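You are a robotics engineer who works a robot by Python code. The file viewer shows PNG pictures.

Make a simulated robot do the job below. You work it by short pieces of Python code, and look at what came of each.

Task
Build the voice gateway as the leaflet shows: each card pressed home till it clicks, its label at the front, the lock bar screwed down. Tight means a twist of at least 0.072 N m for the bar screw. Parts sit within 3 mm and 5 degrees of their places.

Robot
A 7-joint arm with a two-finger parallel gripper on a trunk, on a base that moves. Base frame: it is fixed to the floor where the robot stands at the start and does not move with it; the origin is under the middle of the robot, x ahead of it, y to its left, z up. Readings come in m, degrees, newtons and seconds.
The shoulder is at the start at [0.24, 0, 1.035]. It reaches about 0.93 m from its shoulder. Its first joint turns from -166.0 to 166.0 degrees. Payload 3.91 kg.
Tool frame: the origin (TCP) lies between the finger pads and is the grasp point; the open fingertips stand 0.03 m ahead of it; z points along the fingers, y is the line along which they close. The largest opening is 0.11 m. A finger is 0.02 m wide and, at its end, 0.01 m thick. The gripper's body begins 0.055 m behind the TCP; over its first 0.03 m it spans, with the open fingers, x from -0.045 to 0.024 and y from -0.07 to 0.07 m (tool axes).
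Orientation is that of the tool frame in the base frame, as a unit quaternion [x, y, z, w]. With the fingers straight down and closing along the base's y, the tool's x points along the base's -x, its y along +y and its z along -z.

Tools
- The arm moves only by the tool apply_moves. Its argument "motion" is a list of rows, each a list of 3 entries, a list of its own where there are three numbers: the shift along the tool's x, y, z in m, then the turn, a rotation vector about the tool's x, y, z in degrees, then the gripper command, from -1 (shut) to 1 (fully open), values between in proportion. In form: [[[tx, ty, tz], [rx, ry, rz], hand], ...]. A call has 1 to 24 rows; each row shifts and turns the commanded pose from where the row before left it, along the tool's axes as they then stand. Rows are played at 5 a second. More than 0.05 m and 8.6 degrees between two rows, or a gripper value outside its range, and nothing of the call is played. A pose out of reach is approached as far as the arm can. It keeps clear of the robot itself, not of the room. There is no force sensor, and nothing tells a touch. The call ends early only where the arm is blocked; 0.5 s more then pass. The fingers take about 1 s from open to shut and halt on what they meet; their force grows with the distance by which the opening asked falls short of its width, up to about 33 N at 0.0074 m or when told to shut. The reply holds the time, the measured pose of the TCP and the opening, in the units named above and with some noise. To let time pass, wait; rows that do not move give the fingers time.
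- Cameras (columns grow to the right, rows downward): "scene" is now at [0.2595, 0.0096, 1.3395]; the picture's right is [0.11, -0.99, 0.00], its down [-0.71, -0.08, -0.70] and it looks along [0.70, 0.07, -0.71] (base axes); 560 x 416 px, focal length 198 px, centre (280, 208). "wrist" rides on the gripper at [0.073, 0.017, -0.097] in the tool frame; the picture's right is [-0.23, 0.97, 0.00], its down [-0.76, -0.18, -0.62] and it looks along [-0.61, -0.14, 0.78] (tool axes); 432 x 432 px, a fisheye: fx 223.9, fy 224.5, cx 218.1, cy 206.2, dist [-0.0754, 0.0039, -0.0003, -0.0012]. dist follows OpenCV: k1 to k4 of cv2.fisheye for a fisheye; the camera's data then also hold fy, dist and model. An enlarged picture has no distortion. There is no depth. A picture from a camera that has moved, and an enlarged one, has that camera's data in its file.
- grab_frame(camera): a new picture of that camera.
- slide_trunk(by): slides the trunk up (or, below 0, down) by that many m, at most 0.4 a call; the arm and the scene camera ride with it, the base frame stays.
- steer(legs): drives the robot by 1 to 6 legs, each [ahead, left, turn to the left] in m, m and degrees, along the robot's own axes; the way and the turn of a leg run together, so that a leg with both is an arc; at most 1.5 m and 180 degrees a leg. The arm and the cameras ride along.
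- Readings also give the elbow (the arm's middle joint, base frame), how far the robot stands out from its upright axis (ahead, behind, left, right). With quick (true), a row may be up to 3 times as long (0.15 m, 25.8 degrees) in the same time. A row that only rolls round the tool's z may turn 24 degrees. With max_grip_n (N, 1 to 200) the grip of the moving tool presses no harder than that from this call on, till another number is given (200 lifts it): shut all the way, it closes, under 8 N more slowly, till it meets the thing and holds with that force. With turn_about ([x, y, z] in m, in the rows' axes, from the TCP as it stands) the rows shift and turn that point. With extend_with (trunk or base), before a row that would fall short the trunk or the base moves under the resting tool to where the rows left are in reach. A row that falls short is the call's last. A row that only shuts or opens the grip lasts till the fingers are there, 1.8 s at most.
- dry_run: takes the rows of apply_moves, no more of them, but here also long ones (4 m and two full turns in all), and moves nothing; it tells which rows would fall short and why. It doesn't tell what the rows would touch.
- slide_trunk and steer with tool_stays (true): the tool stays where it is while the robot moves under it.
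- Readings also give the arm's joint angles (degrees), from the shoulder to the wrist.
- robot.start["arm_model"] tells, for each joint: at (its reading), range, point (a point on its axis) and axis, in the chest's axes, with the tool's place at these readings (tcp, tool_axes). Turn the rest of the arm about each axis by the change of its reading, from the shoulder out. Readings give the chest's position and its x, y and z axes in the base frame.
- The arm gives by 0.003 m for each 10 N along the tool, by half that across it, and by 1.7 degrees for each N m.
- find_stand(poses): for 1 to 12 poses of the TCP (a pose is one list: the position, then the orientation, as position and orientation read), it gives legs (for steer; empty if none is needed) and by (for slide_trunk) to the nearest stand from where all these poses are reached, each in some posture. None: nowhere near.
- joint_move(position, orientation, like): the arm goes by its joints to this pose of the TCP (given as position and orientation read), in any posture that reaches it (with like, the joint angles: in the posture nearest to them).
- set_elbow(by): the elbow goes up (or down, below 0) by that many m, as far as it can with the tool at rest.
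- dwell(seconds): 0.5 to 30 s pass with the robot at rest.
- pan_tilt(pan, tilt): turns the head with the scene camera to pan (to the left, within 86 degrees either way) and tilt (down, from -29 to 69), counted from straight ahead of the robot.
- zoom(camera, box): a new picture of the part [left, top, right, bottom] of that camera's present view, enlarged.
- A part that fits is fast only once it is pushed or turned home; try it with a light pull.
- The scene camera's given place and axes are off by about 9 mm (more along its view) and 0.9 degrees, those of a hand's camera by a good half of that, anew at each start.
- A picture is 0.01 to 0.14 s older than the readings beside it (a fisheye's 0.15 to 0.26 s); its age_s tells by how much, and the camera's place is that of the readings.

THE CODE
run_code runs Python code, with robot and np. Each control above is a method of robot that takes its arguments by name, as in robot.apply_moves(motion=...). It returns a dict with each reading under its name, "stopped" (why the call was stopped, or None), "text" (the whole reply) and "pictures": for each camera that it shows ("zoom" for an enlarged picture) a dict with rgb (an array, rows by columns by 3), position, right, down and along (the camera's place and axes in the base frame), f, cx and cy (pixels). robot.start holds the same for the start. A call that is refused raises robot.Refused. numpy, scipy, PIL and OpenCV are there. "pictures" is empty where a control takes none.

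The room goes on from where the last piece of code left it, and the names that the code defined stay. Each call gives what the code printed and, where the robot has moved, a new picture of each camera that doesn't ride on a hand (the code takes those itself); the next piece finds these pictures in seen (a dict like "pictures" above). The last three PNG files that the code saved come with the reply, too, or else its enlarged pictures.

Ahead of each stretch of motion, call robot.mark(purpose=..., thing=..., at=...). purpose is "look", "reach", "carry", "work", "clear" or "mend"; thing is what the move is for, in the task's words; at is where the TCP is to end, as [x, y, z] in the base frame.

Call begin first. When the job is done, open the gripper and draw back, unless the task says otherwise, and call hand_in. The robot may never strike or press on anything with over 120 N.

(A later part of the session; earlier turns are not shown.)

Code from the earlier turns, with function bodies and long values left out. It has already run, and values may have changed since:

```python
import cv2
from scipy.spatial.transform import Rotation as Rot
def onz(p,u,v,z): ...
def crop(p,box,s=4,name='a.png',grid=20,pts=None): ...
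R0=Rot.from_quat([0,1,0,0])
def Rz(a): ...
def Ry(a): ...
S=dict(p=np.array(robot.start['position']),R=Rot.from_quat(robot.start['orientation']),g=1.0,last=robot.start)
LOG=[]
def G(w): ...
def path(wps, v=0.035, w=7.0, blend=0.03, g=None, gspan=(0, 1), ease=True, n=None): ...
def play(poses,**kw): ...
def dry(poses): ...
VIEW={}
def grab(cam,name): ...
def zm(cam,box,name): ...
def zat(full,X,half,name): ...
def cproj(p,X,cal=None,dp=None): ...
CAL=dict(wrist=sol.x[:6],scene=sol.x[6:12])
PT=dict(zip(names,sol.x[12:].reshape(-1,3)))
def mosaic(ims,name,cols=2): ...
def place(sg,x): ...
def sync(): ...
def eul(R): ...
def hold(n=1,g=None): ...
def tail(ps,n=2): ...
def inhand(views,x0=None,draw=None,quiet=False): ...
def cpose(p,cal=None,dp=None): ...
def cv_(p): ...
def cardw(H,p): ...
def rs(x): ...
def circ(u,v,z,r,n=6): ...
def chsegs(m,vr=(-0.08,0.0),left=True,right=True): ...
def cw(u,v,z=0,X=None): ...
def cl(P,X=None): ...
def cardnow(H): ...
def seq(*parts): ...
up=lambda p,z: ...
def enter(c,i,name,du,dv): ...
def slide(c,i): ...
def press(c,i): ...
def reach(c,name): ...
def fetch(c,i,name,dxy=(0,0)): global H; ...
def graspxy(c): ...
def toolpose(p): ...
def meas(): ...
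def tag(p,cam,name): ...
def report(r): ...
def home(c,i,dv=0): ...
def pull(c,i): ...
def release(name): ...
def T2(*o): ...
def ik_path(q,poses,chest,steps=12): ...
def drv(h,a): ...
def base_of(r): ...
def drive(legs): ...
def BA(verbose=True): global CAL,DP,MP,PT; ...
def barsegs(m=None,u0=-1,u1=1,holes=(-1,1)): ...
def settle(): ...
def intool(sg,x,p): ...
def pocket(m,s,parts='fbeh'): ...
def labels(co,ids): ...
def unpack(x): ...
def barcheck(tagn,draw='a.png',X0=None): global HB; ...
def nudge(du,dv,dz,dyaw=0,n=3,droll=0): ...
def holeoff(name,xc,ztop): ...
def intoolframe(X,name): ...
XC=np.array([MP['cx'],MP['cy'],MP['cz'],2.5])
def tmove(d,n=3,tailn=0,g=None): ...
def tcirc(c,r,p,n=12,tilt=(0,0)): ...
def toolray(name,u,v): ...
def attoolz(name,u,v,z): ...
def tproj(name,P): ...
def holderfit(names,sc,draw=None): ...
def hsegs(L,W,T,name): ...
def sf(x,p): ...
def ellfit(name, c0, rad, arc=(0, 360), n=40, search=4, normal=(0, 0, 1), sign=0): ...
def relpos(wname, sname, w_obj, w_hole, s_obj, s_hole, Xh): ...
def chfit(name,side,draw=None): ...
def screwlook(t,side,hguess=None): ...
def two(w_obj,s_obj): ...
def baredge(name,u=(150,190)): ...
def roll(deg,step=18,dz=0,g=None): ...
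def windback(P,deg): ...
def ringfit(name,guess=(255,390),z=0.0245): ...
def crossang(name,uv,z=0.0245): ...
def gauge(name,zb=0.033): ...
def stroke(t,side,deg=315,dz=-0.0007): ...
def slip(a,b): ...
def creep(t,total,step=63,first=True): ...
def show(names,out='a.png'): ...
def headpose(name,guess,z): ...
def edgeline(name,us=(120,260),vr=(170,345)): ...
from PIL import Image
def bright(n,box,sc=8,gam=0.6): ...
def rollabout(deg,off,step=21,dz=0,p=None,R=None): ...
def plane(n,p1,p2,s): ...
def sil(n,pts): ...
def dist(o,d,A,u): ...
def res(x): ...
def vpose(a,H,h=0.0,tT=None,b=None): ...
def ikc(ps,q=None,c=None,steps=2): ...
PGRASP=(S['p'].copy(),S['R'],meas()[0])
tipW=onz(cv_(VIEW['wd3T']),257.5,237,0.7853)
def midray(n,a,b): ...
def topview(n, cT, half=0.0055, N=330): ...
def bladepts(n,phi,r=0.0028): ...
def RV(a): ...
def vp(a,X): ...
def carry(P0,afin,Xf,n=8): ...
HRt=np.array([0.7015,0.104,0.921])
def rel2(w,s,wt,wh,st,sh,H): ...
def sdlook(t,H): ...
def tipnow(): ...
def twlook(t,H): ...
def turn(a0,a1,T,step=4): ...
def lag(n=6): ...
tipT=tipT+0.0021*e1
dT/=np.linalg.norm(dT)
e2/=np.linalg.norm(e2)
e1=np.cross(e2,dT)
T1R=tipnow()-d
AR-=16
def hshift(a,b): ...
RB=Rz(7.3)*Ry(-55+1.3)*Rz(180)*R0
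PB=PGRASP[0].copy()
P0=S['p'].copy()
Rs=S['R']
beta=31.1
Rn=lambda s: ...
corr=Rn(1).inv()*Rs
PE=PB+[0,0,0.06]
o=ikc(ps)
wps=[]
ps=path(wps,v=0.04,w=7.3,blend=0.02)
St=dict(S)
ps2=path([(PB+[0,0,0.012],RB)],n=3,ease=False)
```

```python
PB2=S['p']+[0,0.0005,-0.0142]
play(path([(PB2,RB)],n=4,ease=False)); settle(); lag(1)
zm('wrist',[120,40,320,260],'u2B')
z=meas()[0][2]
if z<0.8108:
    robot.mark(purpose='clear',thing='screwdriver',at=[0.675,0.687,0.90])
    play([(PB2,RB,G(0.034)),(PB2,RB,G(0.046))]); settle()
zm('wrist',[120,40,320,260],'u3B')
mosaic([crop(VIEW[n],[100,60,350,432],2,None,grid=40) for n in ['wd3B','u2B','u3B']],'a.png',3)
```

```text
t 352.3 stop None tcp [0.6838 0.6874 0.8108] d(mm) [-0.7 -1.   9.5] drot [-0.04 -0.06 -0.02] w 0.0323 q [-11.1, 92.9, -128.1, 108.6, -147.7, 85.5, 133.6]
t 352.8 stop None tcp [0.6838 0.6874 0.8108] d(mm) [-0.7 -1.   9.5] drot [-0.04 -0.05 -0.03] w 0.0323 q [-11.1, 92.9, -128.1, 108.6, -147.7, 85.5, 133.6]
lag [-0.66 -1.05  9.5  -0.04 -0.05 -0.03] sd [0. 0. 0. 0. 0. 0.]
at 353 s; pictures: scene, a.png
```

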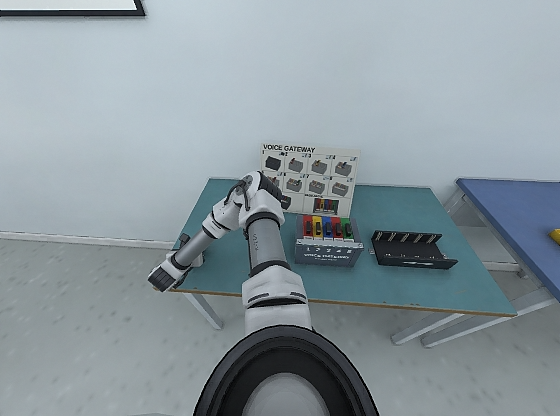

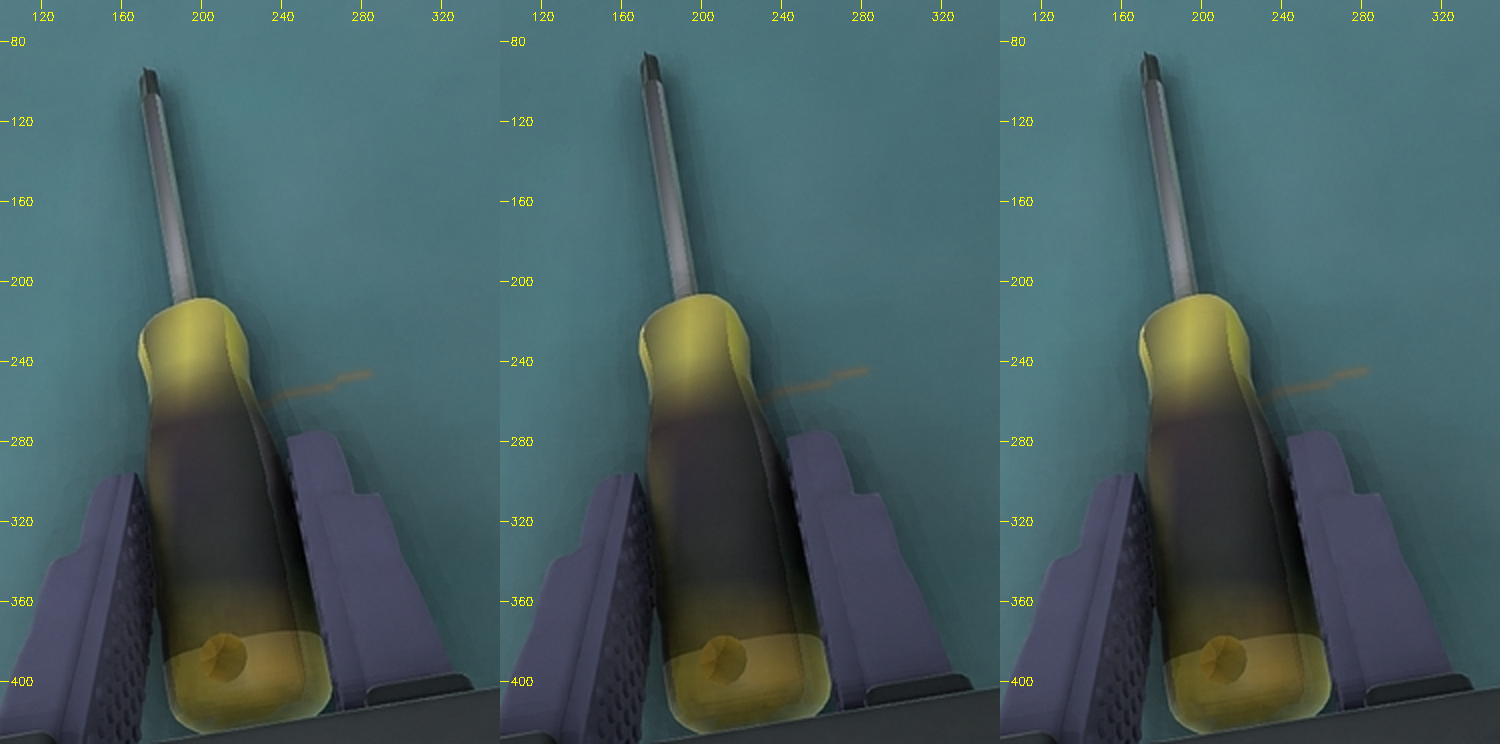

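```python
robot.mark(purpose='clear',thing='screwdriver',at=[0.66,0.687,0.93])
play([(PB2+[0,0,0.001],RB,G(0.034)),(PB2+[0,0,0.001],RB,G(0.048))]); settle()
zm('wrist',[120,40,320,260],'u3B')
mosaic([crop(VIEW[n],[100,60,350,432],2,None,grid=40) for n in ['wd2B','u2B','u3B']],'a.png',3)
```

```text
t 353.6 stop None tcp [0.6839 0.6857 0.8078] d(mm) [-0.6 -2.7  5.5] drot [-0.08 -0.03 -0.03] w 0.0475 q [-11.1, 92.8, -128.3, 108.6, -147.9, 85.5, 133.8]
t 354.1 stop None tcp [0.6837 0.6858 0.8079] d(mm) [-0.8 -2.6  5.6] drot [-0.09 -0.   -0.02] w 0.0475 q [-11.1, 92.8, -128.3, 108.7, -147.9, 85.5, 133.7]
at 354 s; pictures: scene, a.png
```

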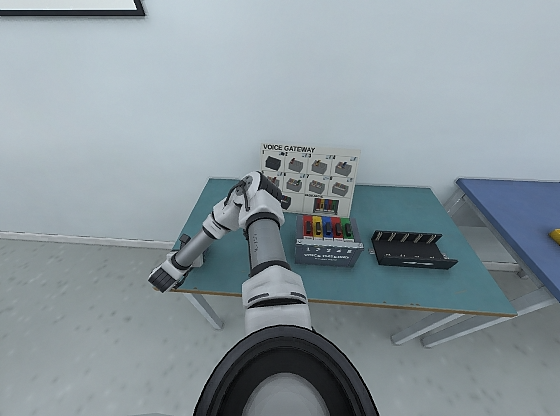

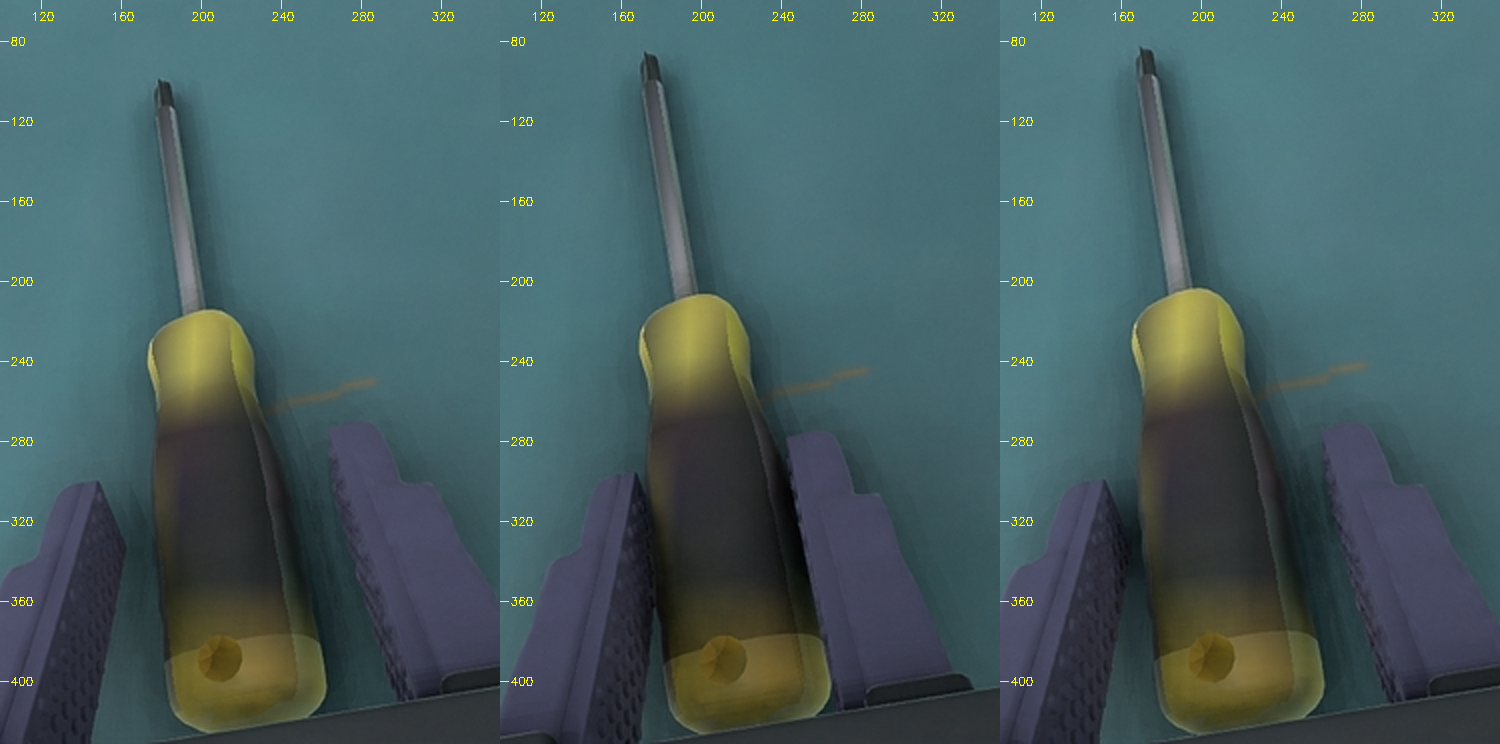

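```python
ps=path([(PB2+[-0.002,0.001,0.05],RB),(PB2+[-0.03,0,0.14],RB)],v=0.03,blend=0.03,g=1.0,gspan=(0.35,1)); ikc(ps)
play(ps); settle()
s=grab('scene','fin'); a=zat(cv_(s),np.array([0.74,0.2,0.9]),40,'finG'); b=zat(cv_(s),np.array([1.0,0.29,0.93]),45,'finL')
Image.fromarray(a['rgb']).resize((1400,1040),Image.LANCZOS).save('a.png')
Image.fromarray(b['rgb']).resize((1400,1040),Image.LANCZOS).save('b.png')
w=grab('wrist','finw'); Image.fromarray(w['rgb']).resize((864,864),Image.LANCZOS).save('c.png')
```

```text
margin 16 err 0.0000 [  -7.  104. -114.  121. -135.   93.  128.] elbow [0.64 0.38 1.23]
t 355.9 stop None tcp [0.653  0.6857 0.9486] d(mm) [-1.5 -2.7  7.3] drot [-0.36 -0.05  0.1 ] w 0.11 q [-6.7, 105.7, -114.7, 121.6, -134.3, 92.2, 128.6]
t 356.4 stop None tcp [0.6531 0.686  0.9483] d(mm) [-1.4 -2.4  7. ] drot [-0.34 -0.09  0.09] w 0.11 q [-6.8, 105.7, -114.7, 121.5, -134.4, 92.2, 128.7]
at 356 s; pictures: scene, a.png, b.png, c.png
```

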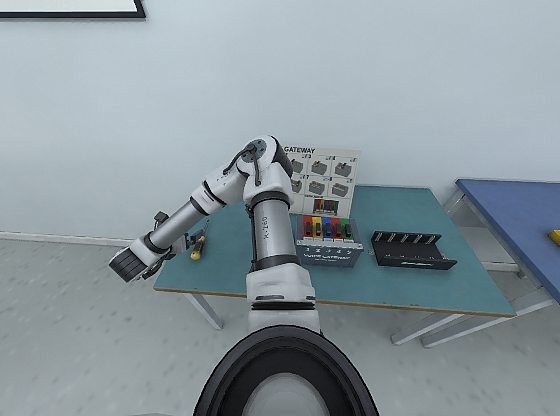

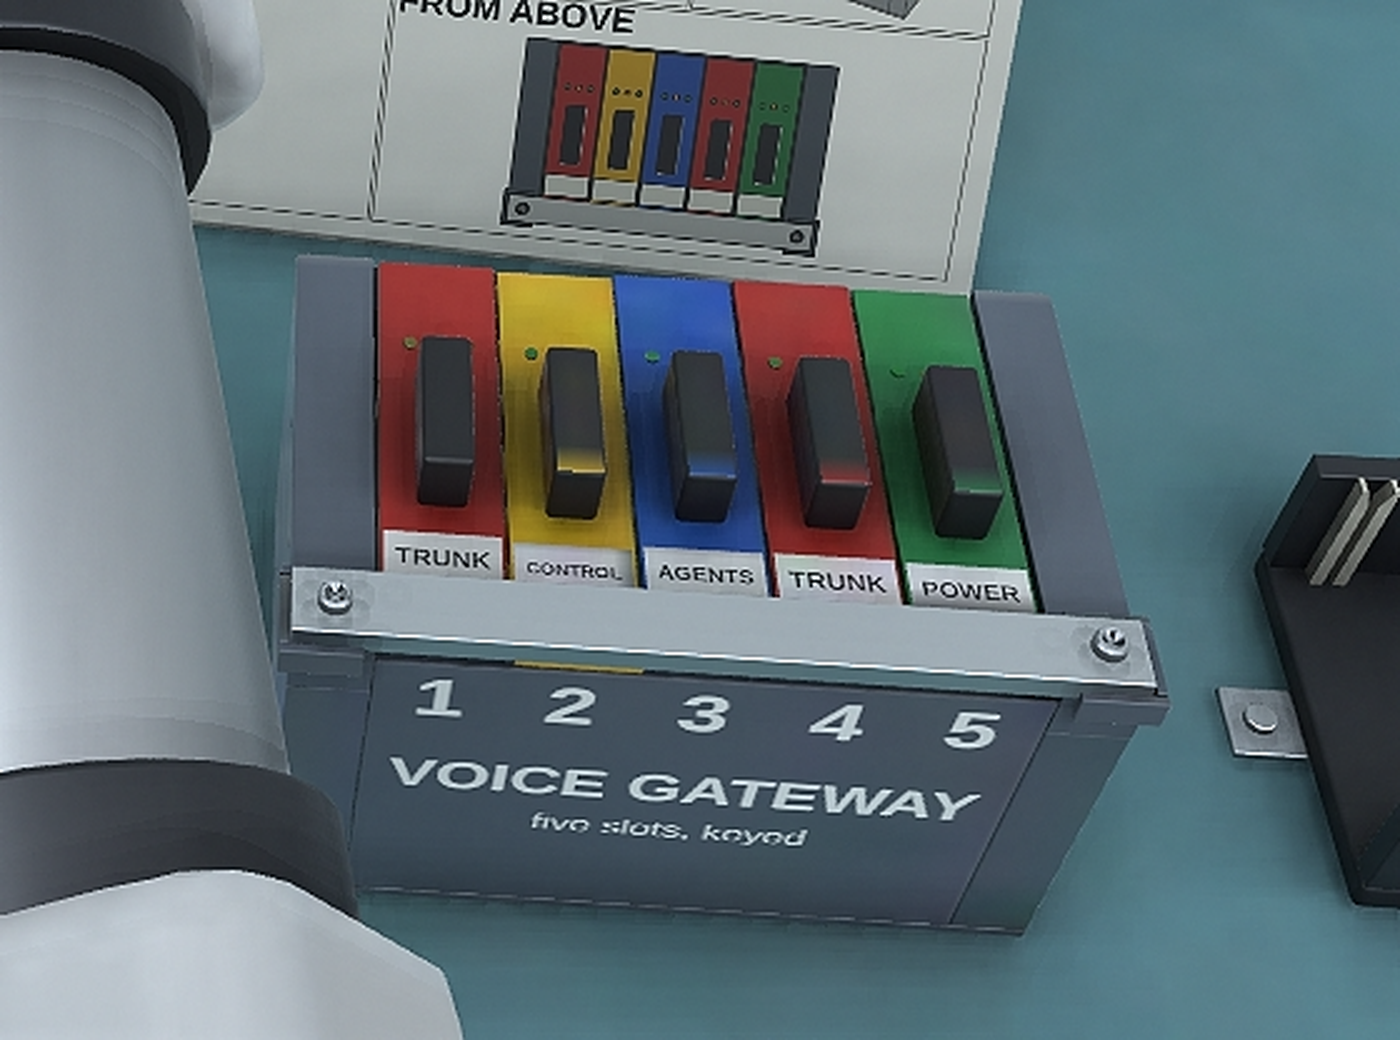

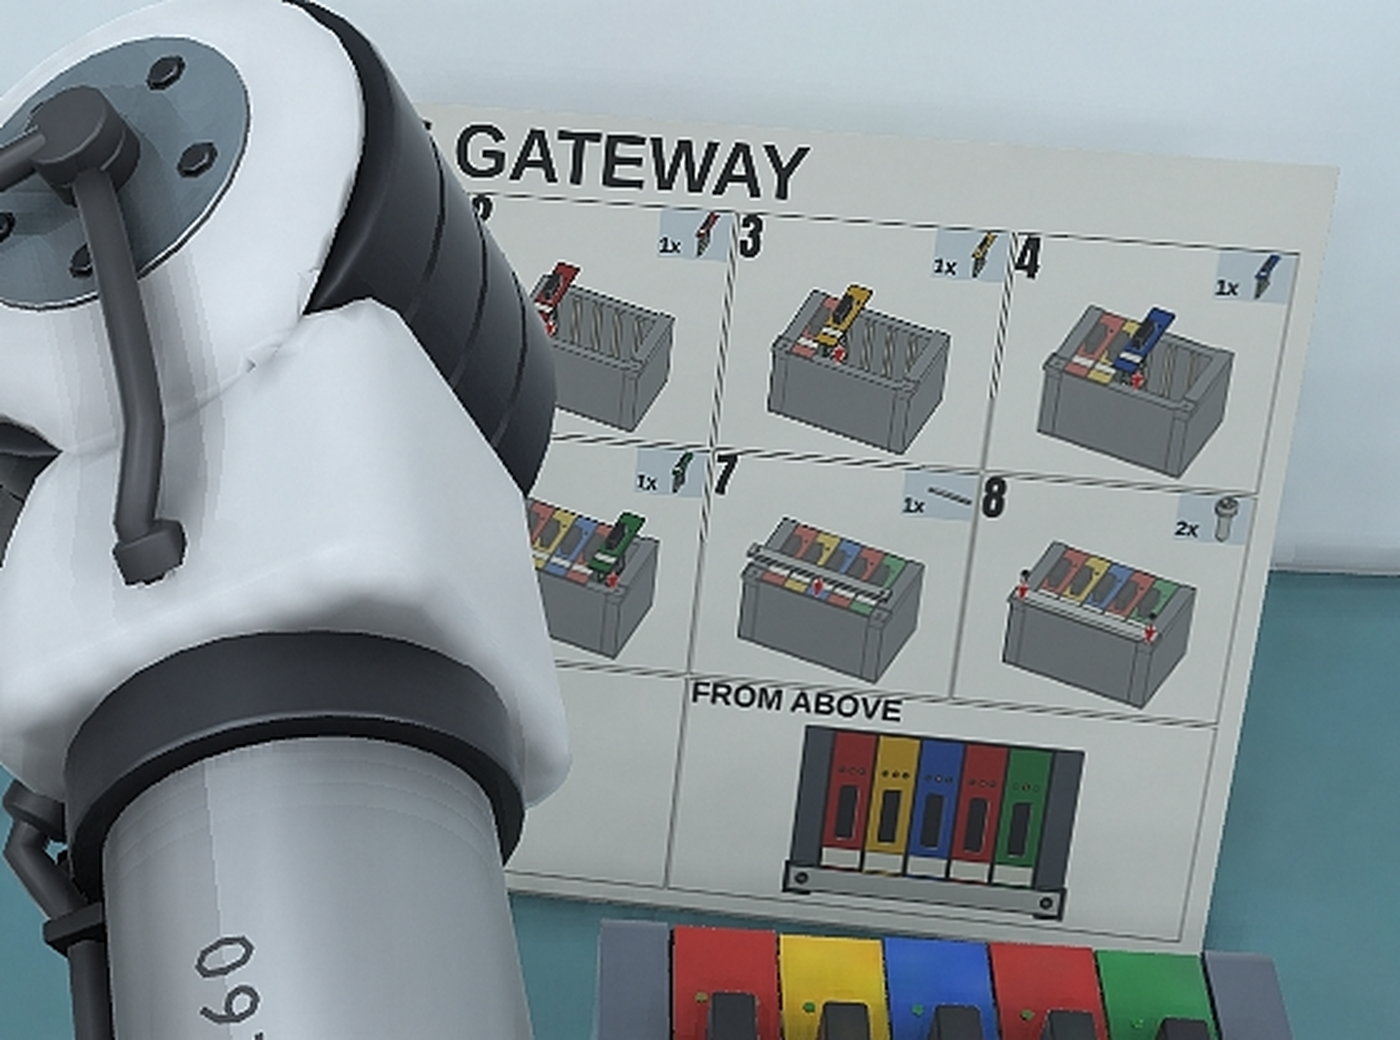

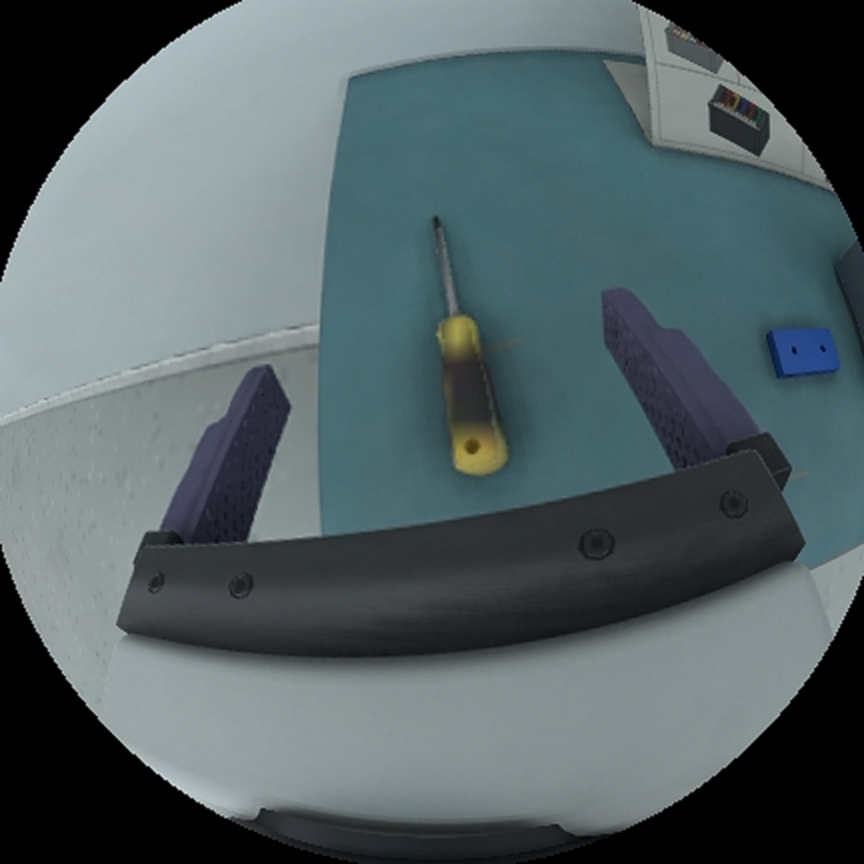

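```python
a=zat(cv_(s),np.array([0.75,0.225,0.91]),35,'finC')
g=np.arange(-0.02,0.135,0.00015); h=np.arange(0.115,-0.115,-0.00015); Ug,Vg=np.meshgrid(g[::-1],h,indexing='ij')
P=np.array(XC[:3])+Rz(XC[3]).apply(np.c_[Ug.ravel(),Vg.ravel(),np.full(Ug.size,0.002)])
uv=cproj(a,P,CAL,{}).astype(np.float32); im=cv2.remap(a['rgb'].astype(np.uint8),uv[:,0].reshape(Ug.shape),uv[:,1].reshape(Ug.shape),cv2.INTER_CUBIC)
Image.fromarray(im).save('a.png'); print(im.shape)
# rear edge of each label and of each face plate, in mm from the holes' line
for k in range(5):
    v0=0.064-0.032*k; cols=np.where(np.abs(h-v0)<0.011)[0]; prof=im[:,cols].astype(float).mean(1); uu=g[::-1]
    dr=np.linalg.norm(np.gradient(prof,axis=0),axis=1); m=(uu>0.019)&(uu<0.031); m2=(uu>0.108)&(uu<0.133)
    print(k+1,'label edge %.1f'%(uu[m][np.argmax(dr[m])]*1e3),'rear edge %.1f'%(uu[m2][np.argmax(dr[m2])]*1e3))
print('screwdriver',onz(cv_(VIEW['finw']),436/2,217/2,0.7853),onz(cv_(VIEW['finw']),471/2,446/2,0.8115),'was',PT['sd_tip'],PT['sd_hole'])
```

```text
(1034, 1534, 3)
1 label edge 26.8 rear edge 129.1
2 label edge 19.3 rear edge 120.6
3 label edge 26.7 rear edge 121.8
4 label edge 27.0 rear edge 122.4
5 label edge 26.4 rear edge 121.5
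screwdriver [0.8555 0.711  0.7853] [0.6665 0.6902 0.8115] was [0.8561 0.7126 0.7853] [0.6669 0.692  0.8112]
at 356 s; pictures: a.png
```

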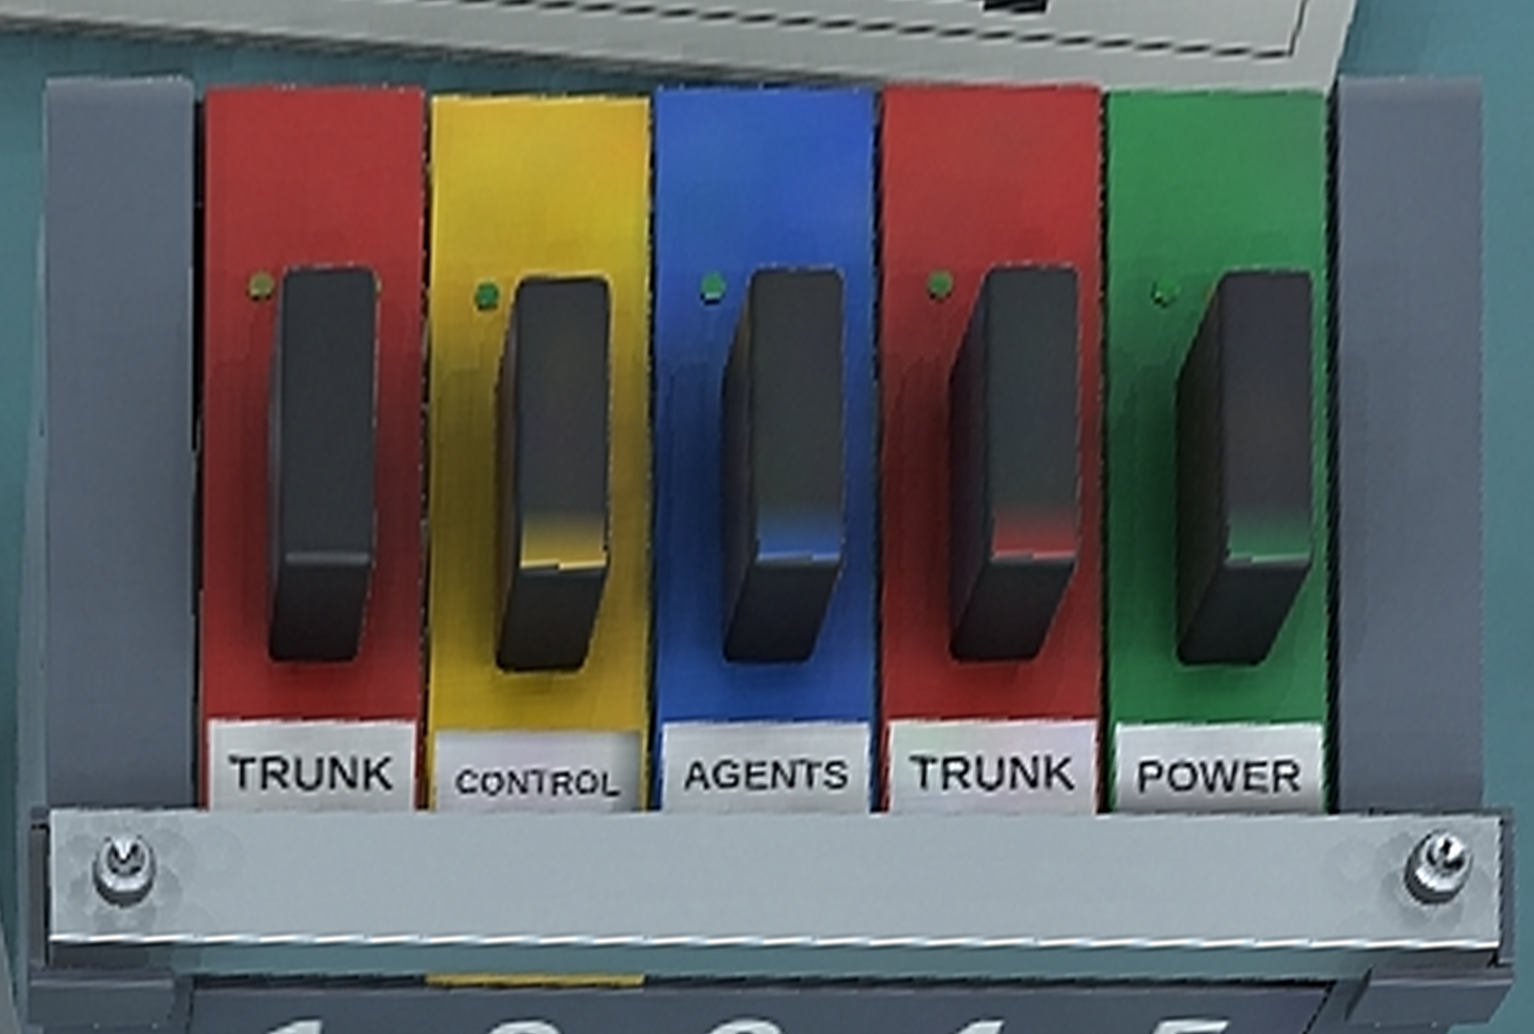

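Request:
hand_in()

```text
Handed in.
```

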